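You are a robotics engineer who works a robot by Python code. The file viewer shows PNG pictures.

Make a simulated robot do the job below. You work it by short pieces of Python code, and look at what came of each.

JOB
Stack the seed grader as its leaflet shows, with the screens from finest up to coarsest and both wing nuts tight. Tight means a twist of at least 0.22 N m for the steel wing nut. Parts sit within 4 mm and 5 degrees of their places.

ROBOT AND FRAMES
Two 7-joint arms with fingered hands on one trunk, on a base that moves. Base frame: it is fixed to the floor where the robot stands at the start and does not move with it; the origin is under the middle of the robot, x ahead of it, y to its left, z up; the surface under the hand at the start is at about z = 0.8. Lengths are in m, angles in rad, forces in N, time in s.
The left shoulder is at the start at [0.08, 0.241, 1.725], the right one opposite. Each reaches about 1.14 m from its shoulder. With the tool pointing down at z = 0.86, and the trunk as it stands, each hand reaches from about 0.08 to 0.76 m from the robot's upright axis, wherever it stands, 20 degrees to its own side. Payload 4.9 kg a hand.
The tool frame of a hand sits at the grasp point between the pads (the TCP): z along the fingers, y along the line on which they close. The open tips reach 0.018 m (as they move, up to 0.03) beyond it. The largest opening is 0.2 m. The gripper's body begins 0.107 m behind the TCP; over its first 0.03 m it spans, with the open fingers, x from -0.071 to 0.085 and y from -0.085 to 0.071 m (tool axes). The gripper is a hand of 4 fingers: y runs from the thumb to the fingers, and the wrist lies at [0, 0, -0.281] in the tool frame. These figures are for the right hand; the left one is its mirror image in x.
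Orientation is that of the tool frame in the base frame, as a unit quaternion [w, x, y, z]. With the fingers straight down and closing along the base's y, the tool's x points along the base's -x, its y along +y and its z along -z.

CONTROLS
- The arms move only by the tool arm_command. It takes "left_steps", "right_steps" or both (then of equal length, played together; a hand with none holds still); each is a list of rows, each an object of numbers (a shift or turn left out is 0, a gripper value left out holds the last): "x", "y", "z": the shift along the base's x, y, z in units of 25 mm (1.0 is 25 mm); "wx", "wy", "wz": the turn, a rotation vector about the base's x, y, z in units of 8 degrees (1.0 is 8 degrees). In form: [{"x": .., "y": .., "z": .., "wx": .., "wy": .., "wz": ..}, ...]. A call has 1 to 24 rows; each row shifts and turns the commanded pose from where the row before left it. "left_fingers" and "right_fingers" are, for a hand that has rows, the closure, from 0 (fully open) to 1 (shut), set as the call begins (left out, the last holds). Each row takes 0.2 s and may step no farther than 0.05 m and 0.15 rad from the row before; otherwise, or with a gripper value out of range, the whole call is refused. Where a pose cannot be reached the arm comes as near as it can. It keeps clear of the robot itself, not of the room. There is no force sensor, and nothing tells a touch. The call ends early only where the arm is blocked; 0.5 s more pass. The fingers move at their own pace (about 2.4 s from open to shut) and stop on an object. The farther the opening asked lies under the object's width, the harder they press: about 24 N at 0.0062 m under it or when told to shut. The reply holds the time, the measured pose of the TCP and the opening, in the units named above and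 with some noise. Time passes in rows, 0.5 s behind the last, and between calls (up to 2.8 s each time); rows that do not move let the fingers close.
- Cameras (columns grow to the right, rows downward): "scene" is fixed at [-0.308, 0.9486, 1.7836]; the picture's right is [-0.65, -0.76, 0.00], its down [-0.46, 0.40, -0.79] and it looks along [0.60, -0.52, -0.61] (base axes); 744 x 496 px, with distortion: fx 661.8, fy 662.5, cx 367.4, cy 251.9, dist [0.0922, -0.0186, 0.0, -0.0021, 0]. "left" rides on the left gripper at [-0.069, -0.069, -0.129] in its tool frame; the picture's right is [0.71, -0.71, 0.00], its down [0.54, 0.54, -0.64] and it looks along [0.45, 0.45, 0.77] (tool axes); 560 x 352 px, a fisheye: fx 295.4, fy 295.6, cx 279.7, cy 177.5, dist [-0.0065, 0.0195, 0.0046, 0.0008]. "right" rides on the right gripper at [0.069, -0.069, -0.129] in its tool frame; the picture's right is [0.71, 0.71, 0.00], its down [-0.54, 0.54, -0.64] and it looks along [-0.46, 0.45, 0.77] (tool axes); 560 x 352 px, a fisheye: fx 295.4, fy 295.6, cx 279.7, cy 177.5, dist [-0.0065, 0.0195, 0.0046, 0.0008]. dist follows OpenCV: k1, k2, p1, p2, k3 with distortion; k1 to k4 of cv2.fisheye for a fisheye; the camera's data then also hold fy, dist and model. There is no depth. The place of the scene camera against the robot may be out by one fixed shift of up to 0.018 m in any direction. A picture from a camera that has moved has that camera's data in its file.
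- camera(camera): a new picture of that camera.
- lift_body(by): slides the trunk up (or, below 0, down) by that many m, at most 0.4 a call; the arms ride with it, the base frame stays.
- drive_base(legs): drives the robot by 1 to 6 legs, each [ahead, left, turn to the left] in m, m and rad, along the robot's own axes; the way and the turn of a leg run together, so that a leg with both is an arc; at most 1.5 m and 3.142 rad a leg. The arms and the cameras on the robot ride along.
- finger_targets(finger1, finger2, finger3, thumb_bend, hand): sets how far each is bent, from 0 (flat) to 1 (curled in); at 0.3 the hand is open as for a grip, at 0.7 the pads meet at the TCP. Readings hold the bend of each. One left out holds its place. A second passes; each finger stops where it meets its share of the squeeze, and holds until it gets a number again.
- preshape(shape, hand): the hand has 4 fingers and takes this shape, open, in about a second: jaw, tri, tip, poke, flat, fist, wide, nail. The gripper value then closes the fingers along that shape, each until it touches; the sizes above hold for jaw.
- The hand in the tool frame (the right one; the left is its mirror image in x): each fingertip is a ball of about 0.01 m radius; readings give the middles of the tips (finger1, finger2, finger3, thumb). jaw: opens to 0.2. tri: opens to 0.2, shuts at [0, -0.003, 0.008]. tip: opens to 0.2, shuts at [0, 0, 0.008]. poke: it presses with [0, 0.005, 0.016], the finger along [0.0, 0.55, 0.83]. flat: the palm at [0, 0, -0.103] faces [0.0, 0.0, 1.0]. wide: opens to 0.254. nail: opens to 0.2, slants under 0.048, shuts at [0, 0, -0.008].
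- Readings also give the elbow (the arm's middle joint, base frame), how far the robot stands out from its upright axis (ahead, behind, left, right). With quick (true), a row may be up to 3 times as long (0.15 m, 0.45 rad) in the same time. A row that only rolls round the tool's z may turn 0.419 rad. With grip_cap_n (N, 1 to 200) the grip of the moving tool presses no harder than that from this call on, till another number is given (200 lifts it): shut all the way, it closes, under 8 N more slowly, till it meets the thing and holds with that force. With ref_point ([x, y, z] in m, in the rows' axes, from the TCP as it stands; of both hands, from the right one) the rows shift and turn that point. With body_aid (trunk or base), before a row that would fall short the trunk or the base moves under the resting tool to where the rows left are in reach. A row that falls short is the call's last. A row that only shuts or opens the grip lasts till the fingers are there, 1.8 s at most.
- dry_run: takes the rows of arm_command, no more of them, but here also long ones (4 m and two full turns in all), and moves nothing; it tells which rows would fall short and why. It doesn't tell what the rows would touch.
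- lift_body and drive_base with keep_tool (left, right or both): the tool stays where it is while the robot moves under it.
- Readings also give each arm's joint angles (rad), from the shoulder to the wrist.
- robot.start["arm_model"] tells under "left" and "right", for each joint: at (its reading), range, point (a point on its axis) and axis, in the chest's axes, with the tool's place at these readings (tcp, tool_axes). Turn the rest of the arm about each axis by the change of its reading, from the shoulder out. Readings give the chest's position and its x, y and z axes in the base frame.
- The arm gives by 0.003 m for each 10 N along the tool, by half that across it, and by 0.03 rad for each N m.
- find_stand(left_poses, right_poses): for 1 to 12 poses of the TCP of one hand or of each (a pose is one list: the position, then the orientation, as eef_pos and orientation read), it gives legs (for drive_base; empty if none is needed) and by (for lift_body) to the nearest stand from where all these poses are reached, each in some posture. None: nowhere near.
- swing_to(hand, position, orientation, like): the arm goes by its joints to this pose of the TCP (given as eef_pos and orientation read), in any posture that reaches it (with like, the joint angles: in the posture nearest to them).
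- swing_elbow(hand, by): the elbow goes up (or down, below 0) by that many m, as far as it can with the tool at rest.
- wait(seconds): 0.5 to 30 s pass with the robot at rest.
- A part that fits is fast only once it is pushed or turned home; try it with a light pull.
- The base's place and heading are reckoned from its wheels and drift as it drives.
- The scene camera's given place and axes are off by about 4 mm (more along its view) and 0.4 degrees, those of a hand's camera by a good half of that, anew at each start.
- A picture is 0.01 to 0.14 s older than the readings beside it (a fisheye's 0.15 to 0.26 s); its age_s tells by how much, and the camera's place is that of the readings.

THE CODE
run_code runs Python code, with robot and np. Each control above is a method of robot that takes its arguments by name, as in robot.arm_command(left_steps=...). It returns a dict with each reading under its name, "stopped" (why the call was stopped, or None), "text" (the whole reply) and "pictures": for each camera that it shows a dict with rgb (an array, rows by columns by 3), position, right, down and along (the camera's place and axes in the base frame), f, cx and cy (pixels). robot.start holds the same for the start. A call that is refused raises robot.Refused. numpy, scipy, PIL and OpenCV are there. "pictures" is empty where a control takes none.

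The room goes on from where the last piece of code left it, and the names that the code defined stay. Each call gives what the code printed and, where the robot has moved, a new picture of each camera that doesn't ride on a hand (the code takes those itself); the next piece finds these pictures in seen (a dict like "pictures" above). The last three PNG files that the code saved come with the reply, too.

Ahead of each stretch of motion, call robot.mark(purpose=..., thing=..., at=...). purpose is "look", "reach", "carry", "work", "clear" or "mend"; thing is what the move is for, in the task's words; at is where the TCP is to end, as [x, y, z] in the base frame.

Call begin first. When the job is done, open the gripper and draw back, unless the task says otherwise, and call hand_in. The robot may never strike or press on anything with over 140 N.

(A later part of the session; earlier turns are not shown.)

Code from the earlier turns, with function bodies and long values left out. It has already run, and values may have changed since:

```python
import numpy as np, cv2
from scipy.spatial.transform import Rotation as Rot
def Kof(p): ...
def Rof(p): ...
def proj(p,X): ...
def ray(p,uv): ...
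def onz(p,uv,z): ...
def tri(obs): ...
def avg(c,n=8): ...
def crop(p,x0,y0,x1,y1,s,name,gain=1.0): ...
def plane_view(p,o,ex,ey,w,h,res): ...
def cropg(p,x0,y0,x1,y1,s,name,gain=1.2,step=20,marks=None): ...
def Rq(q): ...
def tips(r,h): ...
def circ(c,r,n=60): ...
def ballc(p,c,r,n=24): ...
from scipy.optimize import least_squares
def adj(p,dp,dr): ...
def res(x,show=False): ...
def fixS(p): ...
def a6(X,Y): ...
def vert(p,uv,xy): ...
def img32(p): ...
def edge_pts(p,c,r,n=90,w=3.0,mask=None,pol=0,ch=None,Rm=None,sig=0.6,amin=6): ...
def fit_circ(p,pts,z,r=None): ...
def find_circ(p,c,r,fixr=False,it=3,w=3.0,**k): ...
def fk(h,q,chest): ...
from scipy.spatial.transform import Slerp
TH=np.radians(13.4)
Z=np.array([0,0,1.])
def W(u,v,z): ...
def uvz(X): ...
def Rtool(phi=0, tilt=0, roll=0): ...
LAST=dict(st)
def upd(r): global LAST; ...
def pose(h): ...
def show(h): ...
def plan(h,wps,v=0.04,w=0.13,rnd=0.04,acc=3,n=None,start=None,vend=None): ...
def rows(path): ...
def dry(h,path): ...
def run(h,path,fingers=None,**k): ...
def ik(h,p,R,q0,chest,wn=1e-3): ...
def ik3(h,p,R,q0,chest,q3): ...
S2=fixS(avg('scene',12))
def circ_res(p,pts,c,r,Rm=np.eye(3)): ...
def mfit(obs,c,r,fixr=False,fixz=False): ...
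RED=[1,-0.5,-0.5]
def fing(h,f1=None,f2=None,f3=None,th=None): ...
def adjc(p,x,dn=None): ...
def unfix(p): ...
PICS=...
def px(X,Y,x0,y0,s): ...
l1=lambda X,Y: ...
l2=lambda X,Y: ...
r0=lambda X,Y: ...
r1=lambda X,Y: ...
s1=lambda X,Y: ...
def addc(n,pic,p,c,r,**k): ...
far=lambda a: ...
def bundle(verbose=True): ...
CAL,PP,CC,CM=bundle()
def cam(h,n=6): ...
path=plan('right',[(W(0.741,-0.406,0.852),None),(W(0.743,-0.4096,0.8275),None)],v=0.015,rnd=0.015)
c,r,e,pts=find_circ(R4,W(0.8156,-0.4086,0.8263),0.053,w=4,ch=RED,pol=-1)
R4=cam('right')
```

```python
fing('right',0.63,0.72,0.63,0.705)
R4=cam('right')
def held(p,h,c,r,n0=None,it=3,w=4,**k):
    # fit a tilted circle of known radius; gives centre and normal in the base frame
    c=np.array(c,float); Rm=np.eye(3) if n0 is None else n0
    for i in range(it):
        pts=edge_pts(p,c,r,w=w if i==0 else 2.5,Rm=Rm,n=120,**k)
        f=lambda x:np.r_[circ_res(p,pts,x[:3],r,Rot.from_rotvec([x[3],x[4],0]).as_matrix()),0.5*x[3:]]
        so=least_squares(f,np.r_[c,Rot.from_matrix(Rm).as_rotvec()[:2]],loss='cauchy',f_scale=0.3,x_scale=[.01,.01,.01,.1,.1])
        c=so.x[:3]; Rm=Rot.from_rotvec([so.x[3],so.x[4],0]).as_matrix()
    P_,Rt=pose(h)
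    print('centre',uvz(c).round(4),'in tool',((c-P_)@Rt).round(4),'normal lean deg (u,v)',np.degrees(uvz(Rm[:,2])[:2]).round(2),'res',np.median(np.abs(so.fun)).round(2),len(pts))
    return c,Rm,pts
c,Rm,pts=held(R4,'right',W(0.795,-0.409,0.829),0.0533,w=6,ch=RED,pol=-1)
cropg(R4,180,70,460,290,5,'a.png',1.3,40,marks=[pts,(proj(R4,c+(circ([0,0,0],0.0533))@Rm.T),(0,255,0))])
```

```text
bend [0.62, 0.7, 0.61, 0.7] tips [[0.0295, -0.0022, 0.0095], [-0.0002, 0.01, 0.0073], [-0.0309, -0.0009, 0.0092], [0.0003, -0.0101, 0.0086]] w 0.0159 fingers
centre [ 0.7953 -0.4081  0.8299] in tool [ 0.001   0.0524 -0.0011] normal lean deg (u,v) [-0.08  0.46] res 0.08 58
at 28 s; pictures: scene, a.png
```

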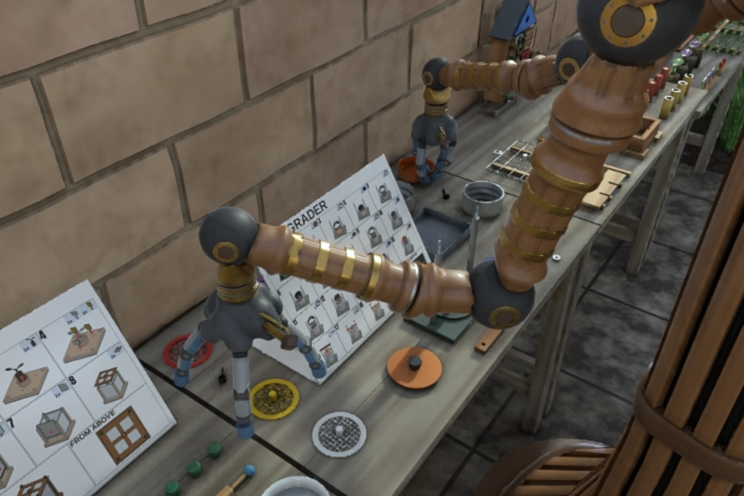

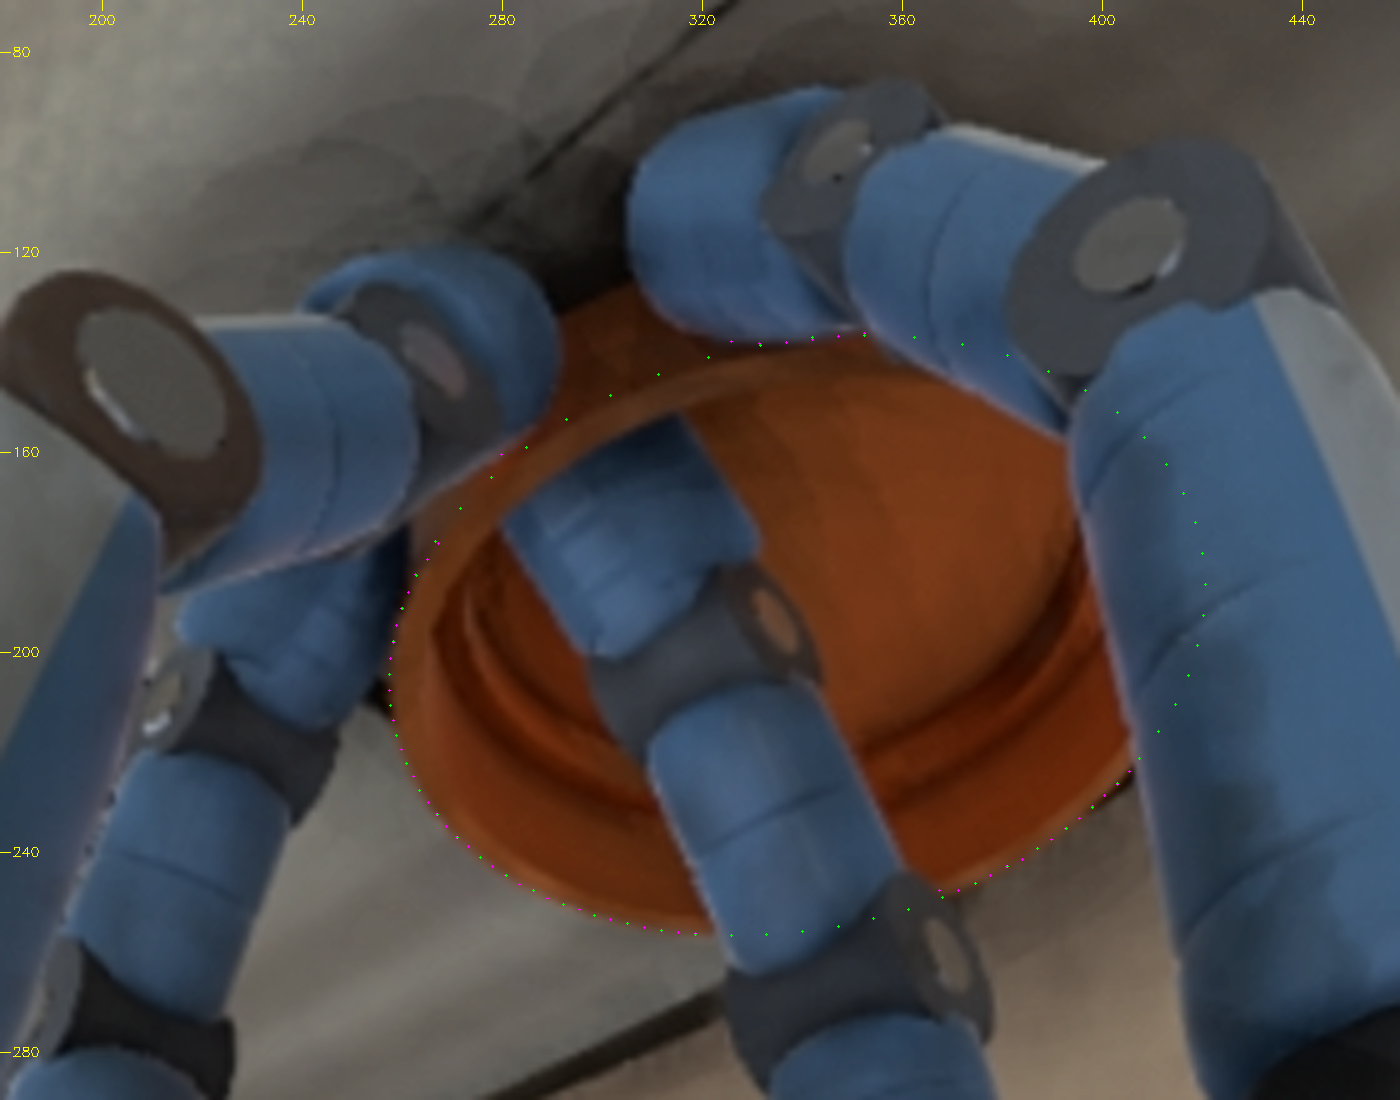

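```python
robot.mark(purpose='carry',thing='pan',at=list(W(0.374,0.021,0.84)))
run('right',plan('right',[(W(0.738,-0.409,0.875),None),(W(0.68,-0.38,0.905),None)],v=0.025,rnd=0.025))
R5=cam('right')
P_,Rt=pose('right')
c,Rm,pts=held(R5,'right',P_+Rt@[0.001,0.0524,-0.001],0.0533,w=6,ch=RED,pol=-1)
cropg(R5,100,0,500,320,3.5,'a.png',1.3,40,marks=[pts,(proj(R5,c+(circ([0,0,0],0.0533))@Rm.T),(0,255,0))])
```

```text
right t 30.2 uvz [ 0.6776 -0.3783  0.9048] err mm [-2.4  1.7 -0.2] rot err deg [-0.18 -0.14  0.25] w 0.0146
  bend [0.63, 0.7, 0.62, 0.69] tips [[0.0277, -0.0002, 0.0081], [-0.0001, 0.0111, 0.0085], [-0.0295, -0.0004, 0.0083], [-0.0001, -0.0088, 0.0071]]
  q [0.009, 0.496, -0.084, 1.22, 0.038, -1.709, -0.166] elbow [0.3307, -0.2392, 1.1697] chest z 1.5446
centre [ 0.7334 -0.3834  0.8992] in tool [-0.0053  0.0558  0.0057] normal lean deg (u,v) [-1.12 -4.82] res 0.56 34
at 30 s; pictures: scene, a.png
```

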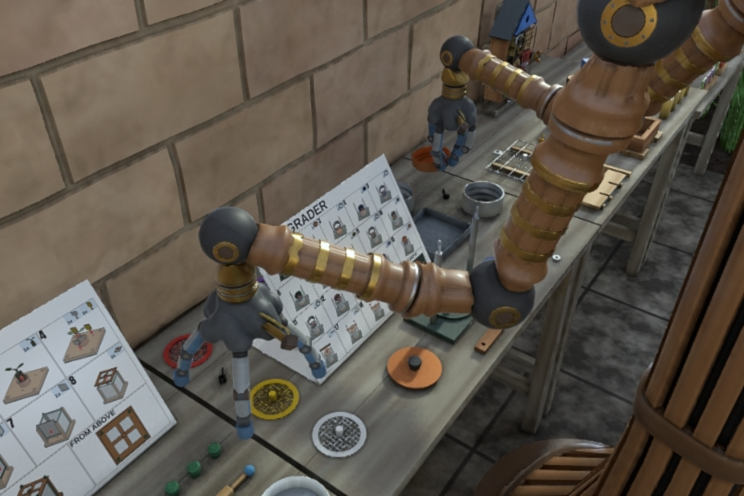

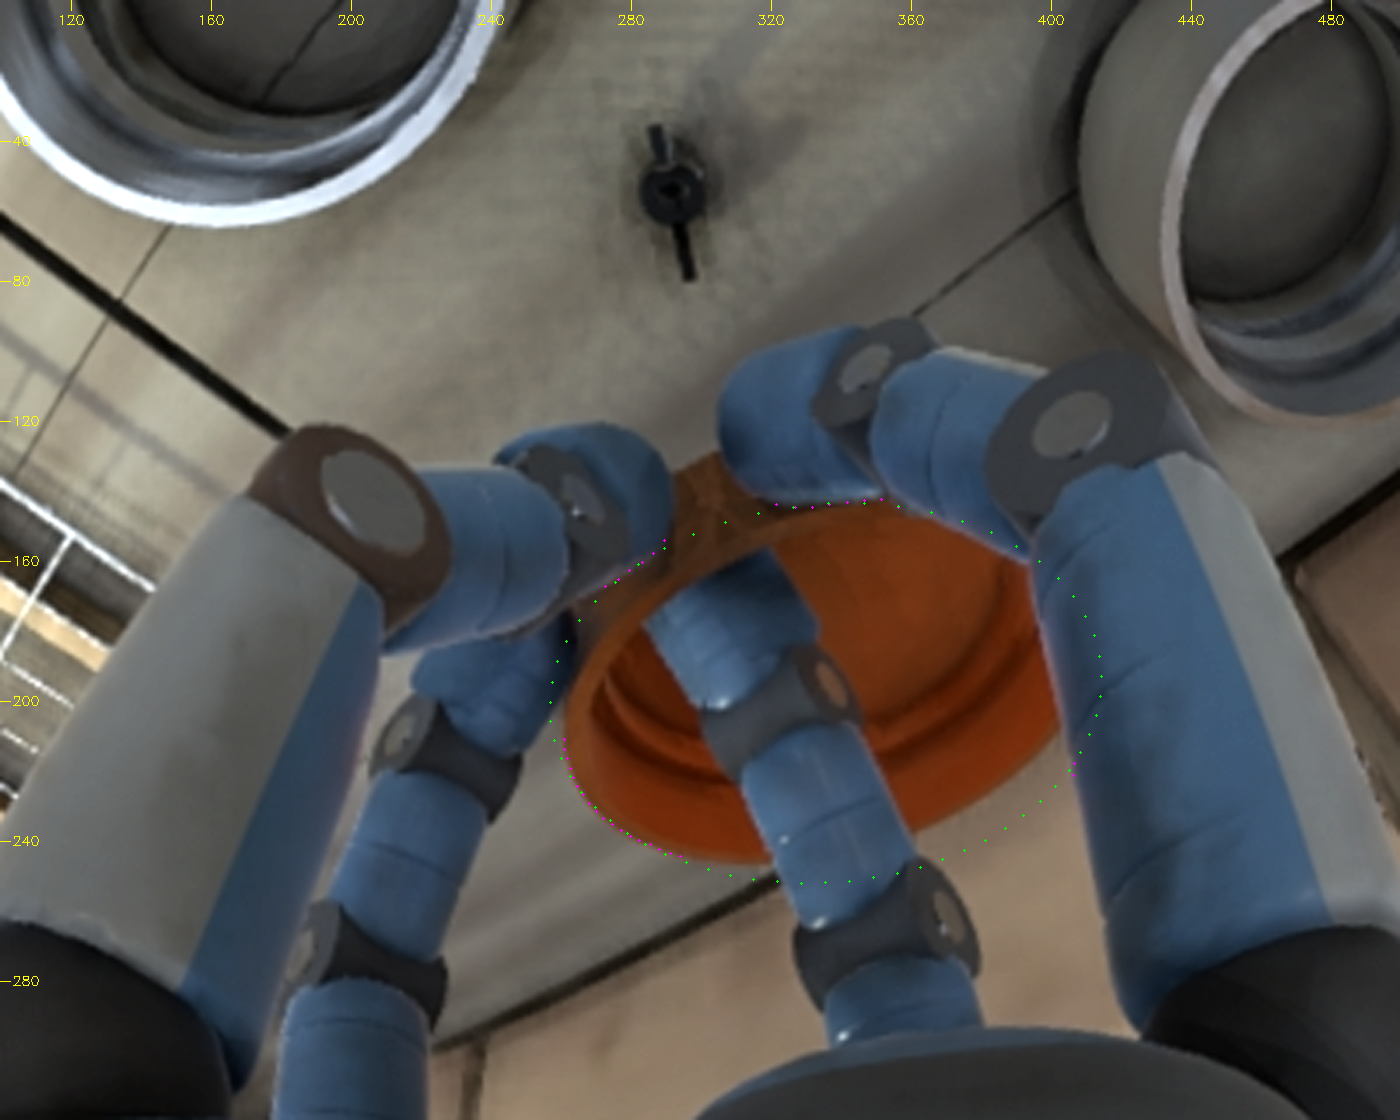

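```python
q=lambda X,Y:px(X,Y,100,0,3.5)
pts=np.array([q(*x) for x in [(565,720),(577,785),(620,832),(700,860),(760,863),(920,833),(990,795),(1055,748)]])
pin=np.array([q(*x) for x in [(590,715),(607,655),(650,608),(720,565),(800,533),(870,517)]])
def fit_held(p,h,sets,c,rv=(0,0)):
    def f(x):
        Rm=Rot.from_rotvec([x[3],x[4],0]).as_matrix()
        return np.concatenate([circ_res(p,pts,x[:3]+dz*Rm[:,2],r,Rm) for pts,r,dz in sets]+[0.5*x[3:]])
    so=least_squares(f,np.r_[c,rv],loss='cauchy',f_scale=0.5,x_scale=[.01,.01,.01,.1,.1])
    c=so.x[:3]; Rm=Rot.from_rotvec([so.x[3],so.x[4],0]).as_matrix(); P_,Rt=pose(h)
    print('centre',uvz(c).round(4),'in tool',((c-P_)@Rt).round(4),'normal lean deg (u,v)',np.degrees(uvz(Rm[:,2])[:2]).round(2),'res',np.median(np.abs(so.fun)).round(2))
    return c,Rm
c,Rm=fit_held(R5,'right',[(pts,0.0533,0),(pin,0.0490,0)],P_+Rt@[0.001,0.0524,0.005])
cropg(R5,200,90,440,280,6,'a.png',1.6,40,marks=[(proj(R5,c+(circ([0,0,0],rr))@Rm.T),(0,255,0)) for rr in (0.0533,0.049)]+[ballc(R5,t,0.01) for t in tips(LAST,'right')])
Sx=adjc(avg('scene',8),CAL['S'])
cropg(Sx,395,100,495,190,12,'b.png',1.4,20,marks=[(proj(Sx,c+(circ([0,0,0],0.0533))@Rm.T),(0,255,0))])
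```

```text
centre [ 0.7315 -0.377   0.901 ] in tool [0.0011 0.0539 0.0039] normal lean deg (u,v) [8.76 0.15] res 0.23
at 30 s; pictures: a.png, b.png
```

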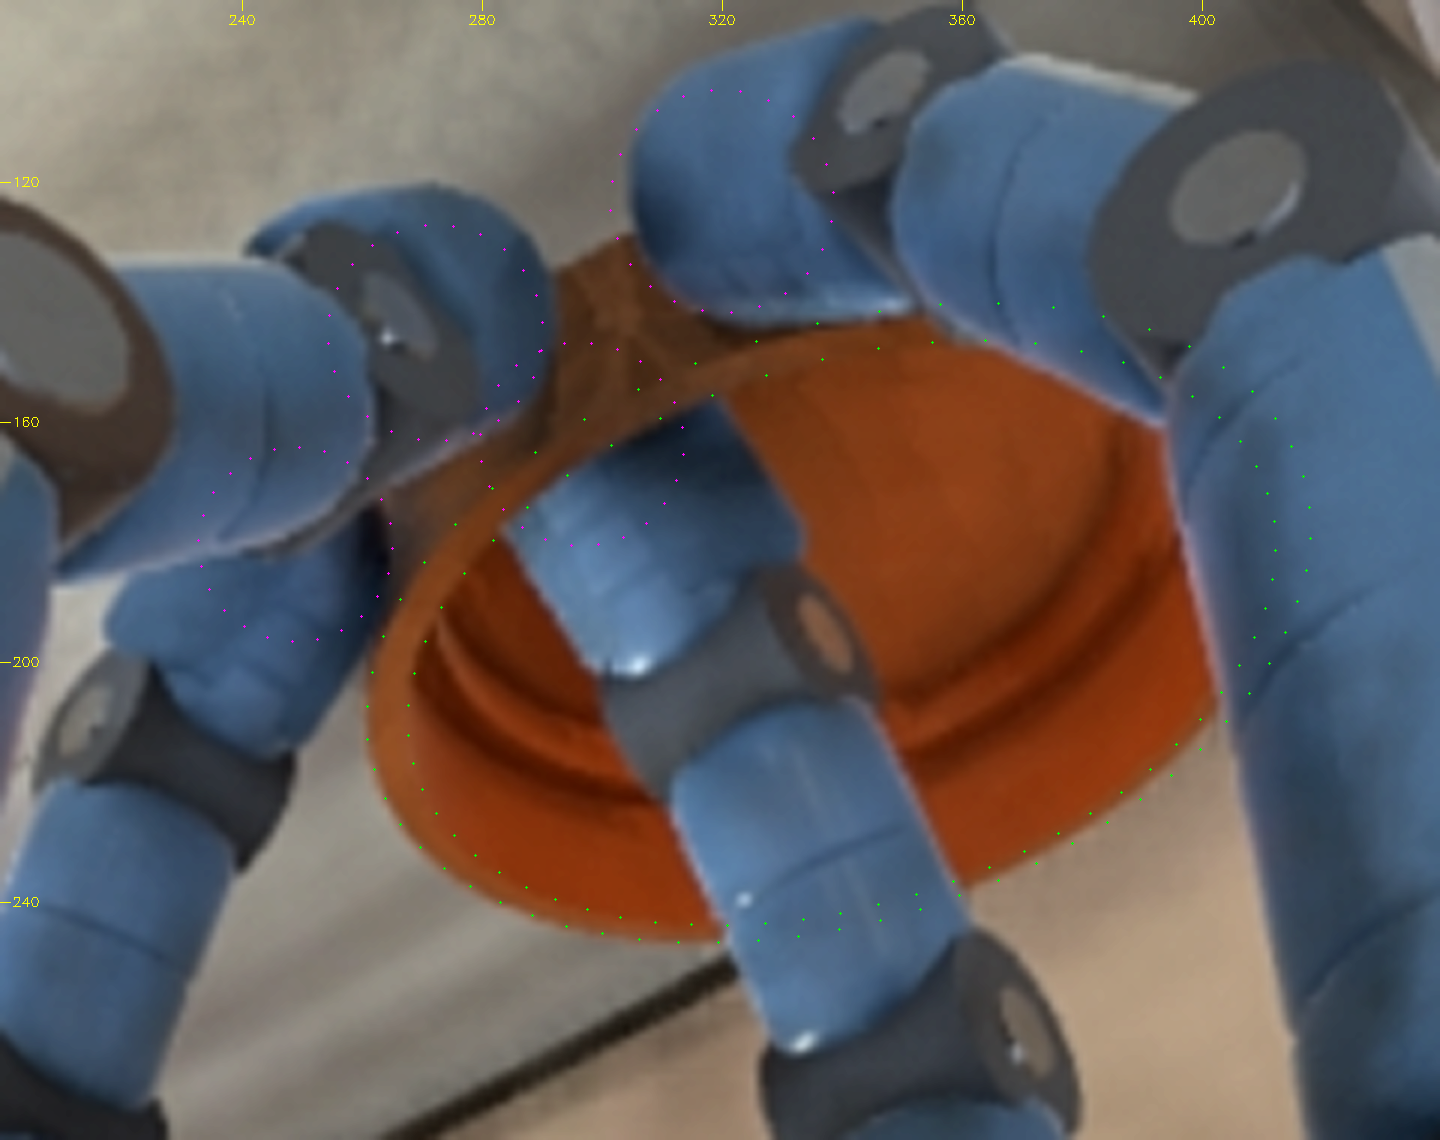

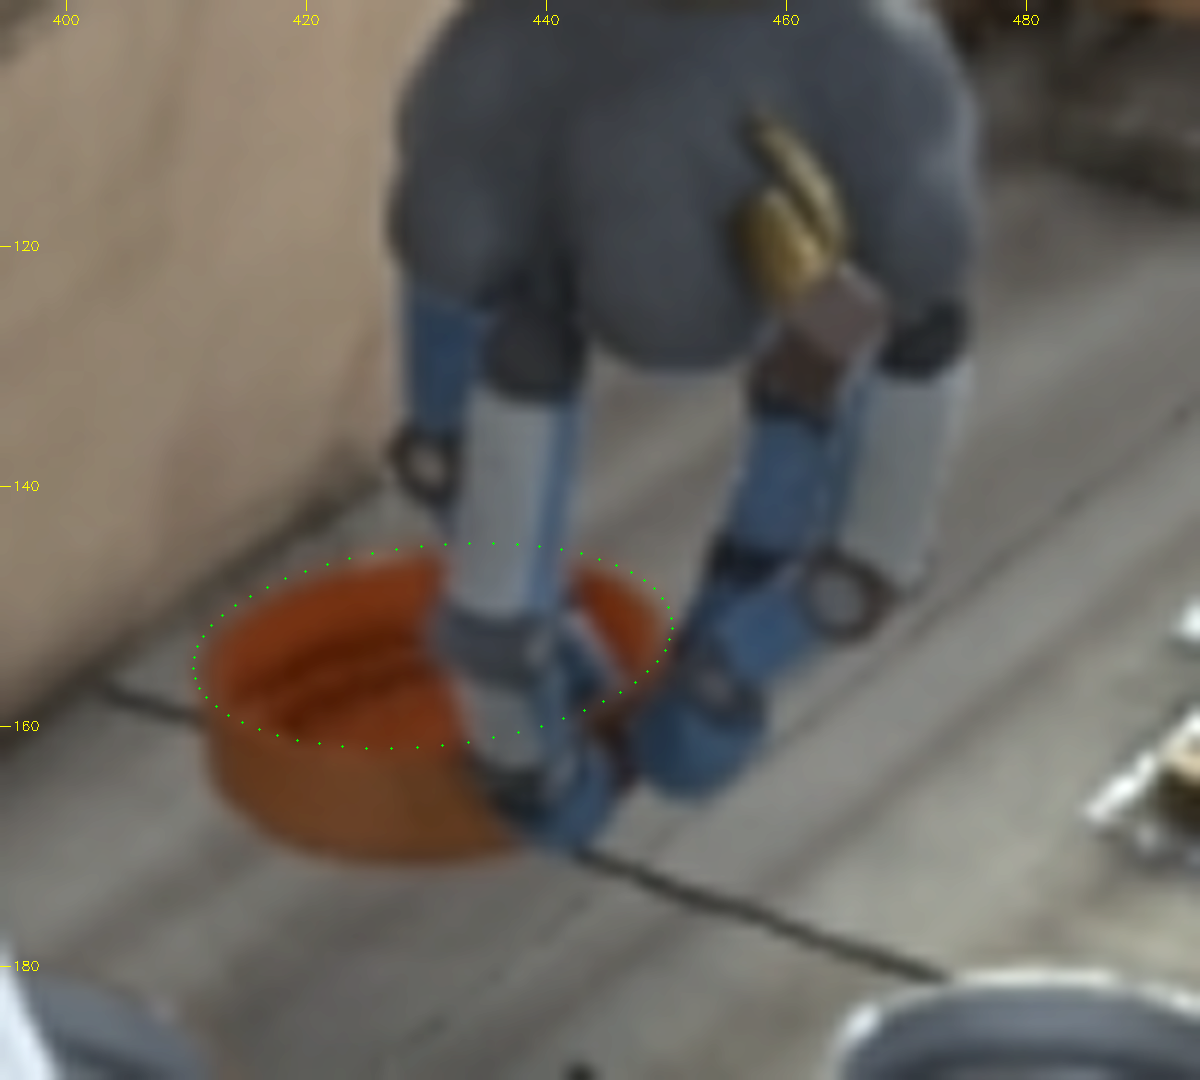

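```python
HELD=(( c-P_)@Rt, Rt.T@Rm)
Sb=adjc(unfix(S2),CAL['S'])
zp=0.8125
pA=onz(Sb,px(345,1197,395,190,9),zp); pB=onz(Sb,px(659,858,395,190,9),zp); print(uvz(pA),uvz(pB))
tA=vert(Sb,px(402,457,395,190,9),pA); tB=vert(Sb,px(741,140,395,190,9),pB); print(uvz(tA),uvz(tB),uvz(vert(Sb,px(395,566,395,190,9),pA)),uvz(vert(Sb,px(729,251,395,190,9),pB)))
SEAT=(pA+pB)/2; print('seat',uvz(SEAT))
cropg(Sb,410,270,490,330,16,'a.png',1.8,10,marks=[proj(Sb,circ(SEAT+[0,0,0.005],0.0533)),(proj(Sb,circ(SEAT+[0,0,0.005],0.049)),(0,255,0))])
POSTS=[uvz(pA)[:2],uvz(pB)[:2]]
def finger_spheres(rho,d):
    mid=0.055+ (rho-0.02)*0.42+0.006; pts=[]
    J=[(0.055,-0.11),(max(mid,0.052),-0.045),(rho+0.014*(1-rho/0.11)+0.002,-0.008),(rho,0.008)]
    for (a,b),rr in zip(zip(J[:-1],J[1:]),(0.014,0.013,0.012)):
        for k in np.linspace(0,1,5): pts.append(np.r_[d*(a[0]+k*(b[0]-a[0])),a[1]+k*(b[1]-a[1]),rr])
    return pts
def hand_spheres(h,rhos=None):
    sx=1 if h=='right' else -1
    if rhos is None: rhos=[np.hypot(*t[:2]) for t in LAST[h+'_fingertips']]
    o=[]
    for rho,d in zip(rhos,[(sx,0),(0,1),(-sx,0),(0,-1)]): o+=finger_spheres(rho,np.array(d,float))
    for z in (-0.113,-0.135,-0.155):
        for a in np.linspace(0,2*np.pi,32,endpoint=False): o.append([0.059*np.cos(a),0.059*np.sin(a),z,0.01])
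    o+=[[sx*0.069,-0.069,-0.129,0.024],[0,0,-0.19,0.036],[0,0,-0.23,0.04],[0,0,-0.281,0.046]]
    return np.array(o)
def seg_d(X,a,b):
    a=np.array(a);b=np.array(b); t=np.clip((X-a)@(b-a)/((b-a)@(b-a)),0,1); return np.linalg.norm(X-a-t[:,None]*(b-a),axis=1)
def leaf_d(X,u0,v0,v1,du=0.147,dz=0.265):
    e=np.array([du,0,dz]); Ln=np.linalg.norm(e); e/=Ln; Y=X-[u0,0,0.801]; s=np.clip(Y@e,0,Ln); vv=np.clip(X[:,1],v0,v1)
    return np.linalg.norm(Y-s[:,None]*e-np.c_[0*vv,vv,0*vv],axis=1)-0.003
def obst(X):
    o={}
    for n,pp in zip('AB',POSTS): o['post'+n]=np.minimum(seg_d(X,[*pp,0.81],[*pp,0.992])-0.0075,seg_d(X,[*pp,0.99],[*pp,1.024])-0.003)
    o['leaflet']=leaf_d(X,0.518,-0.061,0.359); o['leaflet2']=leaf_d(X,0.666,0.573,1.0); o['wall']=0.88-X[:,0]; o['table']=X[:,2]-0.801
    return o
def check(h,path,obj=None,rhos=None,other=True):
    sp=hand_spheres(h,rhos); q=np.array(LAST[h+'_joint angles']); chest=np.array(LAST['chest position']); best={}
    oh='left' if h=='right' else 'right'; po,Ro=pose(oh); so=hand_spheres(oh); pto=fk(oh,LAST[oh+'_joint angles'],chest)[2]
    OS=np.r_[np.c_[po+so[:,:3]@Ro.T,so[:,3]],[np.r_[pto[3]+k*(pto[5]-pto[3]),0.075 if k==0 else 0.055] for k in np.linspace(0,1,10)],[np.r_[pto[3]+k*(pto[1]-pto[3]),0.07] for k in np.linspace(0,1,8)]]
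    qs=[]
    dense=[]
    for (p,R),(p2,R2_) in zip(path[:-1],path[1:]): dense+=[((p+p2)/2,Slerp([0,1],Rot.from_matrix([R,R2_]))(0.5).as_matrix()),(p2,R2_)]
    for i,(p,R) in enumerate(dense):
        q,e,pts=ik(h,p,R,q,chest); qs.append(q)
        parts={'hand':np.c_[p+sp[:,:3]@R.T,sp[:,3]],'arm':np.array([np.r_[pts[3]+k*(pts[5]-pts[3]),0.075 if k==0 else 0.052] for k in np.linspace(0,1,14)])}
        if obj is not None: parts['obj']=np.c_[p+obj[:,:3]@R.T,obj[:,3]]
        for pn,Sp in parts.items():
            d={k:(v-Sp[:,3]).min() for k,v in obst(uvz(Sp[:,:3])).items()}
            d['other']=(np.linalg.norm(Sp[:,None,:3]-OS[None,:,:3],axis=2)-Sp[:,None,3]-OS[None,:,3]).min()
            for k,v in d.items():
                if v<best.get((pn,k),(9,))[0]: best[(pn,k)]=(v,i//2+1)
    qs=np.array(qs)
    print('clear:',{f'{k[0]}-{k[1]}':(int(round(v[0]*1000)),v[1]) for k,v in best.items() if v[0]<0.04},'rows',len(path)-1,'q4 min %.2f q6 %.2f..%.2f q7 %.2f..%.2f'%(qs[:,3].min(),qs[:,5].min(),qs[:,5].max(),qs[:,6].min(),qs[:,6].max()))
def ring_obj(H,r=0.0533,hh=0.028):
    c,Rm=H; return np.array([np.r_[c+Rm@(x+[0,0,-z]),0.002] for z in (0.002,hh-0.002) for x in circ([0,0,0],r-0.002,32)])
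Rp=Rtool(0,8.6)
def tcp_for(cw,R,H): return np.array(cw)-R@H[0]
su,sv=uvz(SEAT)[:2]
wp=[(W(0.46,-0.27,0.91),Rtool(0,4)),(tcp_for(W(0.33,-0.10,0.90),Rp,HELD),Rp),(tcp_for(W(0.335,sv,0.885),Rp,HELD),Rp),(tcp_for(W(su,sv,0.866),Rp,HELD),Rp)]
path=plan('right',wp,v=0.036,rnd=0.06)
check('right',path,ring_obj(HELD)); dry('right',path);
```

```text
[0.42607989 0.09442533 0.8125    ] [ 0.42706152 -0.05513254  0.8125    ]
[0.42665516 0.09473827 1.0265601 ] [ 0.42801959 -0.05468469  1.02577351] [0.42630112 0.09454556 0.99760392] [ 0.42771669 -0.05482651  0.99533048]
seat [0.42657071 0.01964639 0.8125    ]
clear: {'hand-postA': (27, 22), 'hand-postB': (26, 22), 'hand-table': (40, 22), 'obj-postA': (14, 22), 'obj-postB': (14, 22), 'obj-table': (37, 22)} rows 22 q4 min 1.24 q6 -1.84..-1.67 q7 -0.17..0.76
22 rows: every row is in reach
right fingertips at the last pose, as now bent (base frame): [[0.352, 0.133, 0.855], [0.369, 0.108, 0.856], [0.365, 0.076, 0.854], [0.35, 0.103, 0.854]]
at 30 s; pictures: scene, a.png
```

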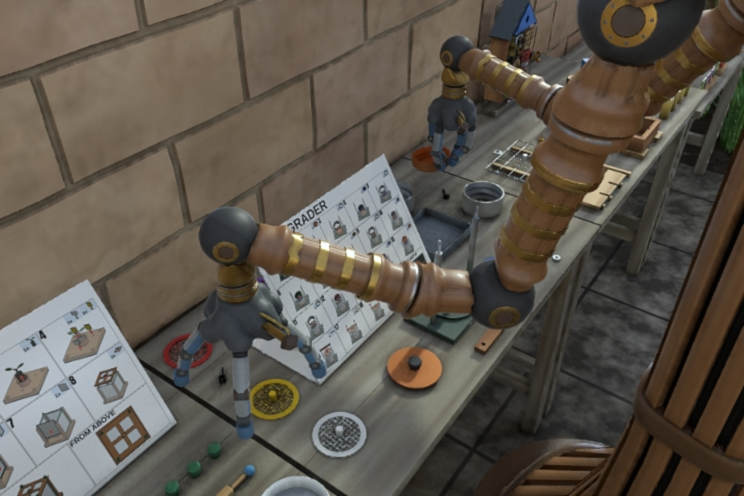

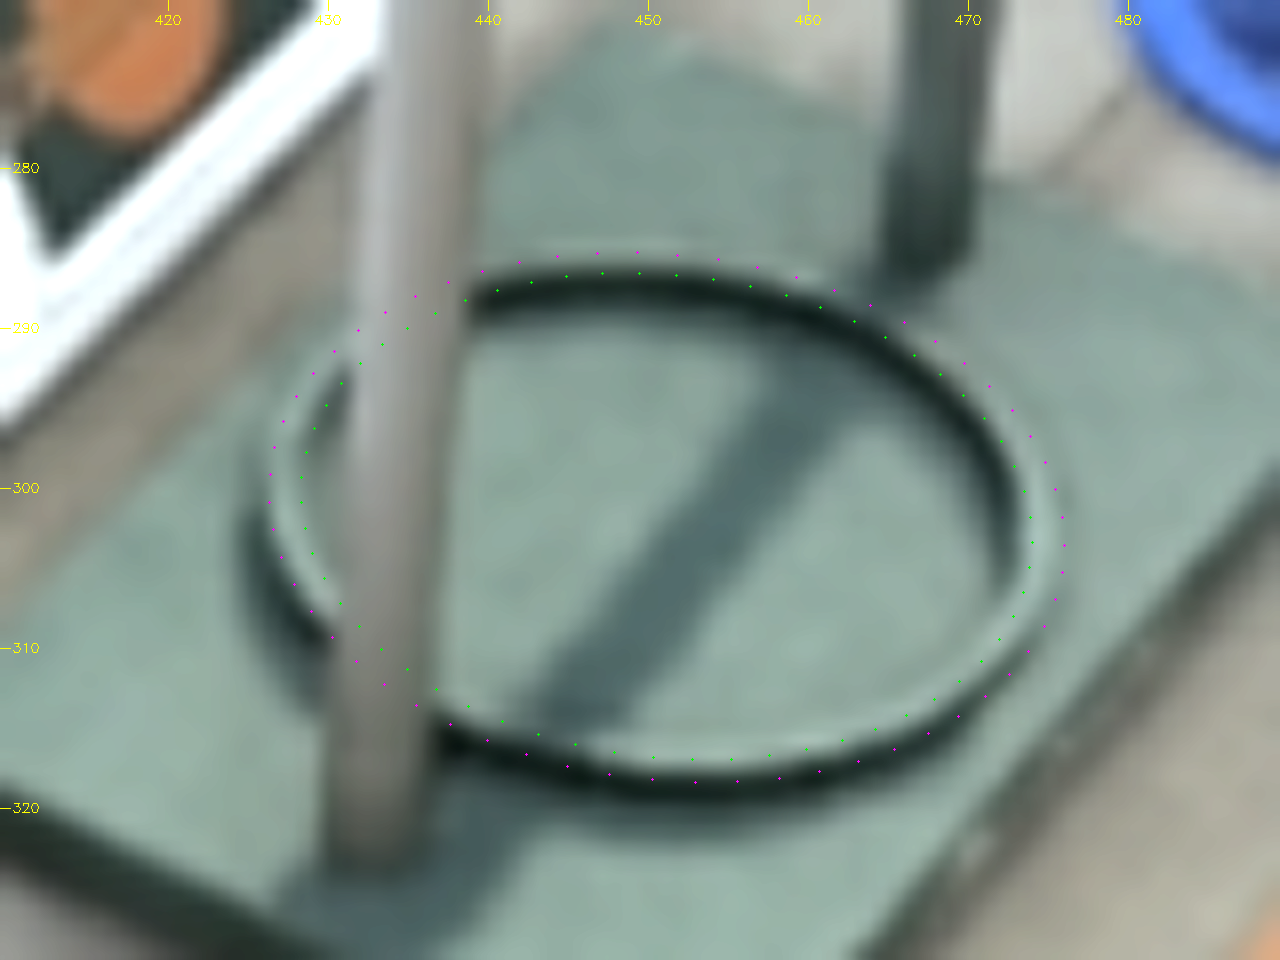

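```python
wp=[(W(0.46,-0.27,0.91),Rtool(0,4)),(tcp_for(W(0.33,-0.10,0.905),Rp,HELD),Rp),(tcp_for(W(0.335,sv,0.895),Rp,HELD),Rp),(tcp_for(W(su,sv,0.885),Rp,HELD),Rp)]
path=plan('right',wp,v=0.036,rnd=0.06)
check('right',path,ring_obj(HELD))
run('right',path)
R6=cam('right'); P_,Rt=pose('right')
cw=P_+Rt@HELD[0]; Rw=Rt@HELD[1]
cropg(R6,100,0,520,320,3.5,'a.png',1.4,40,marks=[(proj(R6,cw+(circ([0,0,0],0.0533))@Rw.T),(0,255,0)),proj(R6,circ(SEAT+[0,0,0.005],0.0533)),proj(R6,circ(SEAT+[0,0,0.005],0.049)),proj(R6,circ(pA,0.007,16)),proj(R6,circ(pB,0.007,16))])
```

```text
clear: {'hand-postA': (28, 22), 'hand-postB': (27, 22), 'obj-postA': (14, 22), 'obj-postB': (14, 22)} rows 22 q4 min 1.24 q6 -1.84..-1.68 q7 -0.17..0.76
right t 35.1 uvz [0.3728 0.0198 0.8846] err mm [0.2 1.3 3.8] rot err deg [-0.02  0.11  0.03] w 0.0129
  bend [0.63, 0.69, 0.64, 0.69] tips [[0.0261, 0.0015, 0.0077], [-0.0012, 0.0117, 0.0085], [-0.0241, -0.0011, 0.0069], [-0.0001, -0.0088, 0.0071]]
  q [-0.187, -0.126, -0.702, 1.927, -0.173, -1.705, 0.614] elbow [0.0505, -0.22, 1.0975] chest z 1.5444
at 35 s; pictures: scene, a.png
```

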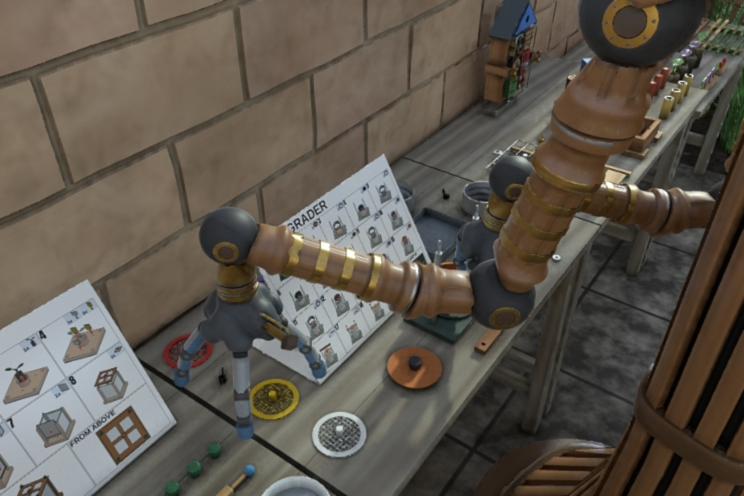

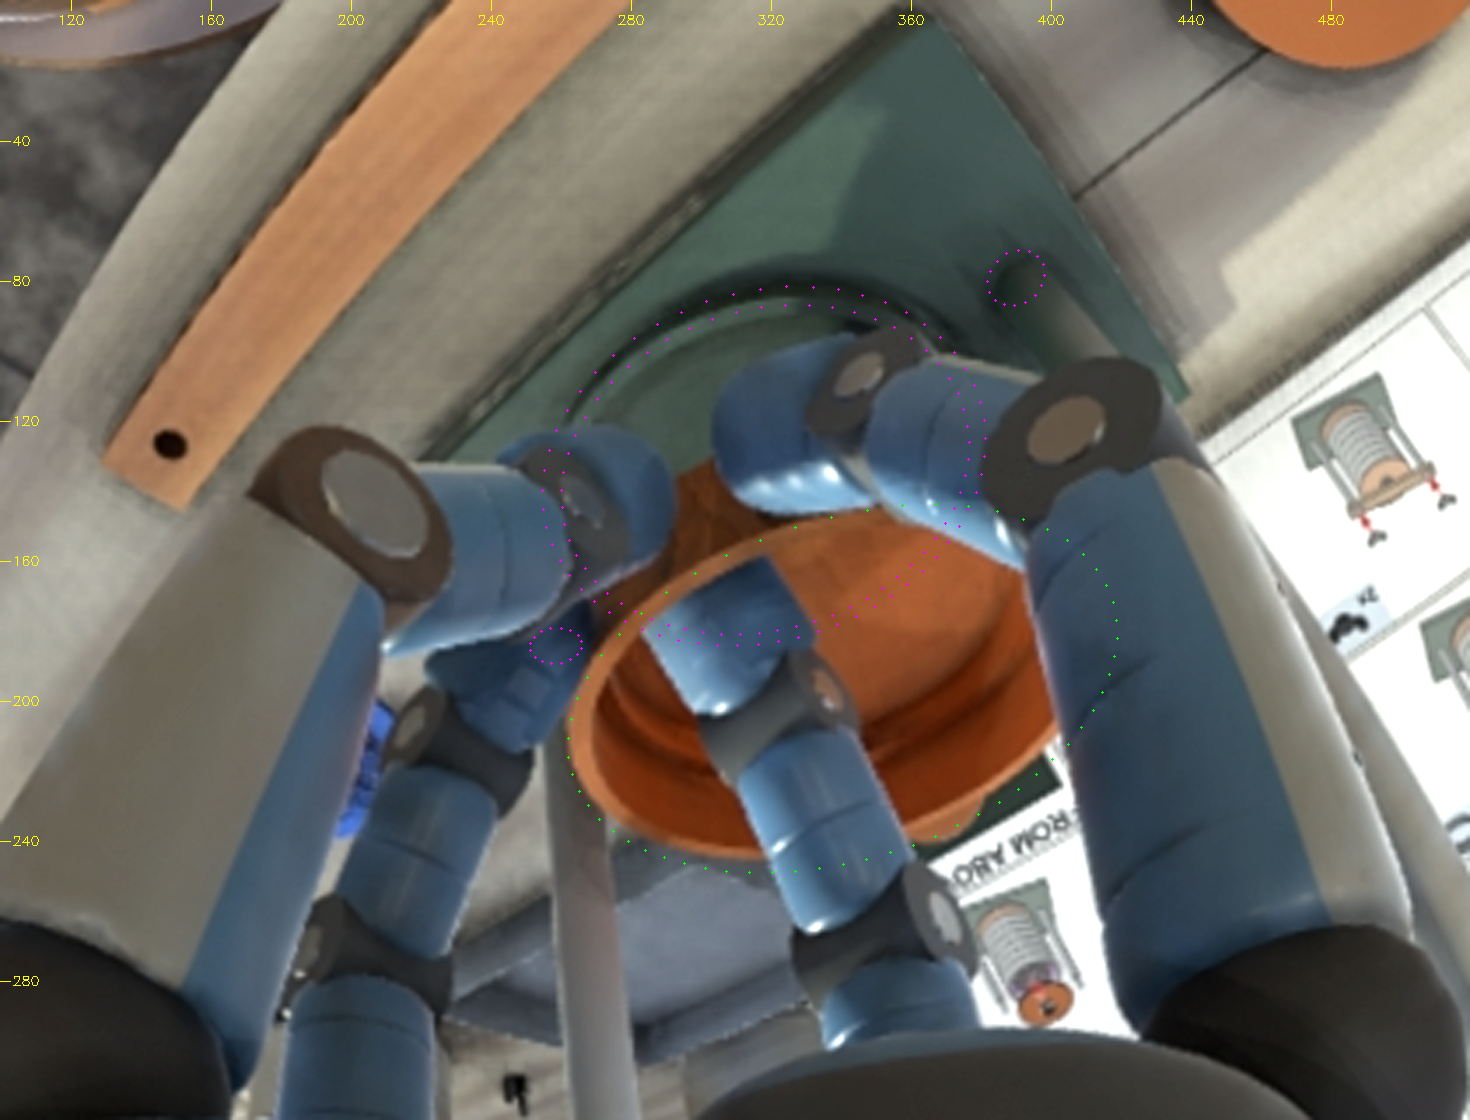

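```python
def hfit(p,h,H,spec,it=3,w=4):
    P_,Rt=pose(h); c=P_+Rt@H[0]; Rm=Rt@H[1]
    n=Rm[:,2]; ax=np.cross(Z,n); Rm=Rot.from_rotvec(ax/max(np.linalg.norm(ax),1e-9)*np.arccos(np.clip(n[2],-1,1))).as_matrix()
    for i in range(it):
        sets=[]
        for r,dz,k in spec:
            pts=edge_pts(p,c+dz*Rm[:,2],r,w=w if i==0 else 2,Rm=Rm,n=180,**k)
            if len(pts): sets.append((pts,r,dz))
        import io,contextlib
        with contextlib.redirect_stdout(io.StringIO()) as b: c,Rm=fit_held(p,h,sets,c,Rot.from_matrix(Rm).as_rotvec()[:2])
    print(b.getvalue().strip(),[len(s[0]) for s in sets])
    return c,Rm,sets,((c-P_)@Rt,Rt.T@Rm)
def arcs(*ar):
    def m(a):
        d=(np.degrees(a-TH)+180)%360-180; o=np.zeros(len(a),bool)
        for lo,hi in ar: o|=(d>=lo)&(d<=hi)
        return o
    return m
c,Rm,sets,HELD=hfit(R6,'right',HELD,[(0.0533,0,dict(ch=RED,pol=-1,mask=arcs((-125,-45),(-12,28)))),(0.0490,0,dict(ch=[0,1,0],pol=1,mask=arcs((-140,-60),(135,170))))],w=6)
cropg(R6,230,60,430,270,7,'a.png',1.8,20,marks=[(proj(R6,c+(circ([0,0,0],rr))@Rm.T),(0,255,0)) for rr in (0.0533,0.049)]+[s[0] for s in sets]+[(proj(R6,circ(SEAT+[0,0,0.005],rr)),(255,255,0)) for rr in (0.0533,0.049)])
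```

```text
centre [0.4299 0.0182 0.8833] in tool [-0.0017  0.0562  0.0098] normal lean deg (u,v) [ 0.28 -0.92] res 0.1 [47, 41]
at 35 s; pictures: a.png
```

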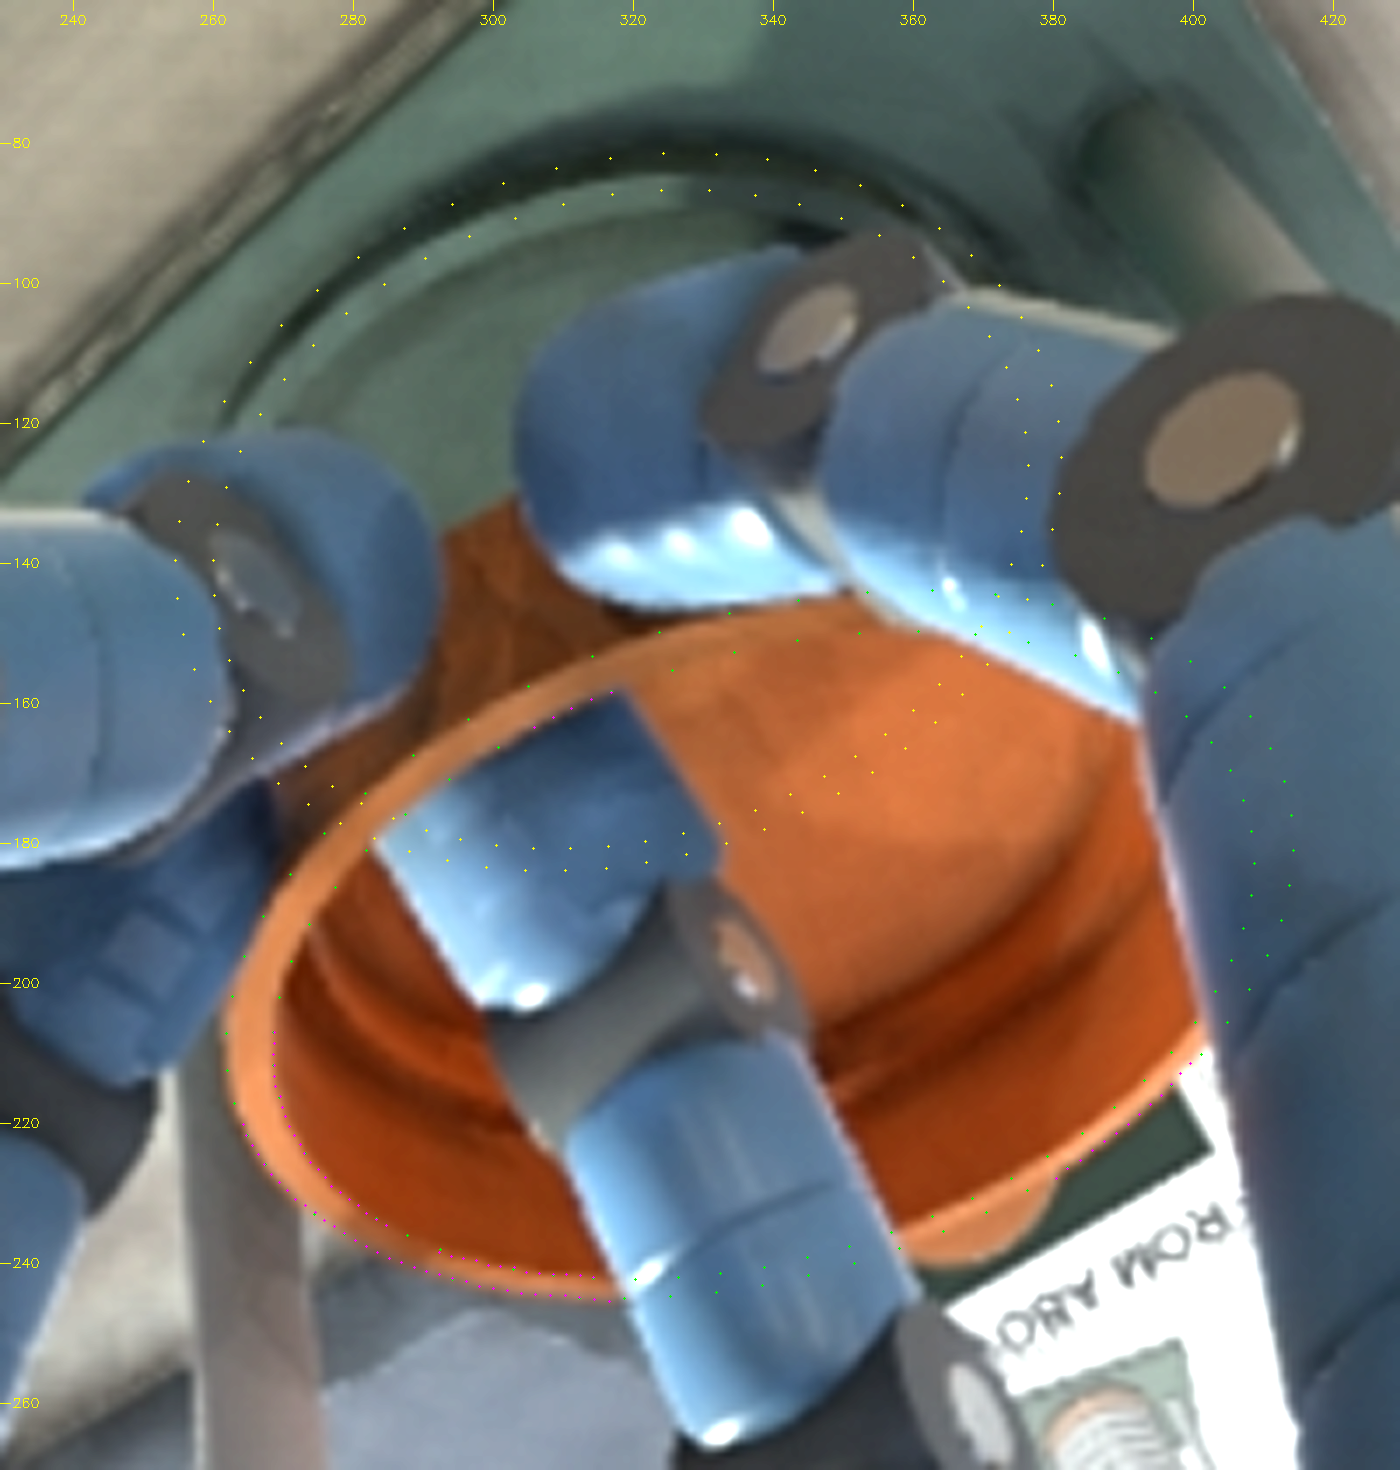

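```python
def raw(p,h):
    # undo the mount correction
    x=CAL[h]; R=Rot.from_rotvec(x[3:6]).as_matrix().T@Rof(p); q=dict(p); q['right'],q['down'],q['along']=R; q['position']=p['position']-x[:3]@R; return q
PICS['R5']=('R',raw(R5,'R')); PICS['R6']=('R',raw(R6,'R')); PICS['S2']=('S',unfix(S2))
G=[.33,.33,.33]
ST=SEAT+[0,0,0.007]
a=edge_pts(R6,ST,0.0533,n=180,w=4,ch=G,pol=-1,mask=arcs((-170,-165),(125,180)),amin=3)
a2=edge_pts(R6,ST,0.0533,n=180,w=4,ch=G,pol=-1,mask=arcs((-180,-160),(95,180)),amin=2)
b=edge_pts(Sb,ST,0.0533,n=120,w=1.5,ch=G,pol=-1,mask=arcs((115,180)),amin=3)
b2=edge_pts(Sb,ST,0.049,n=120,w=1.5,ch=G,pol=1,mask=arcs((-140,-20)),amin=3)
a3=edge_pts(R6,ST,0.049,n=180,w=3,ch=G,pol=1,mask=arcs((-180,-160),(125,180)),amin=1)
print(len(a2),len(b),len(b2),len(a3))
cropg(R6,240,60,420,140,8,'a.png',2.2,20,marks=[a2,(a3,(0,255,0))])
cropg(Sb,410,270,490,330,16,'b.png',1.8,10,marks=[b,(b2,(0,255,0))])
```

```text
52 22 40 33
at 35 s; pictures: a.png, b.png
```

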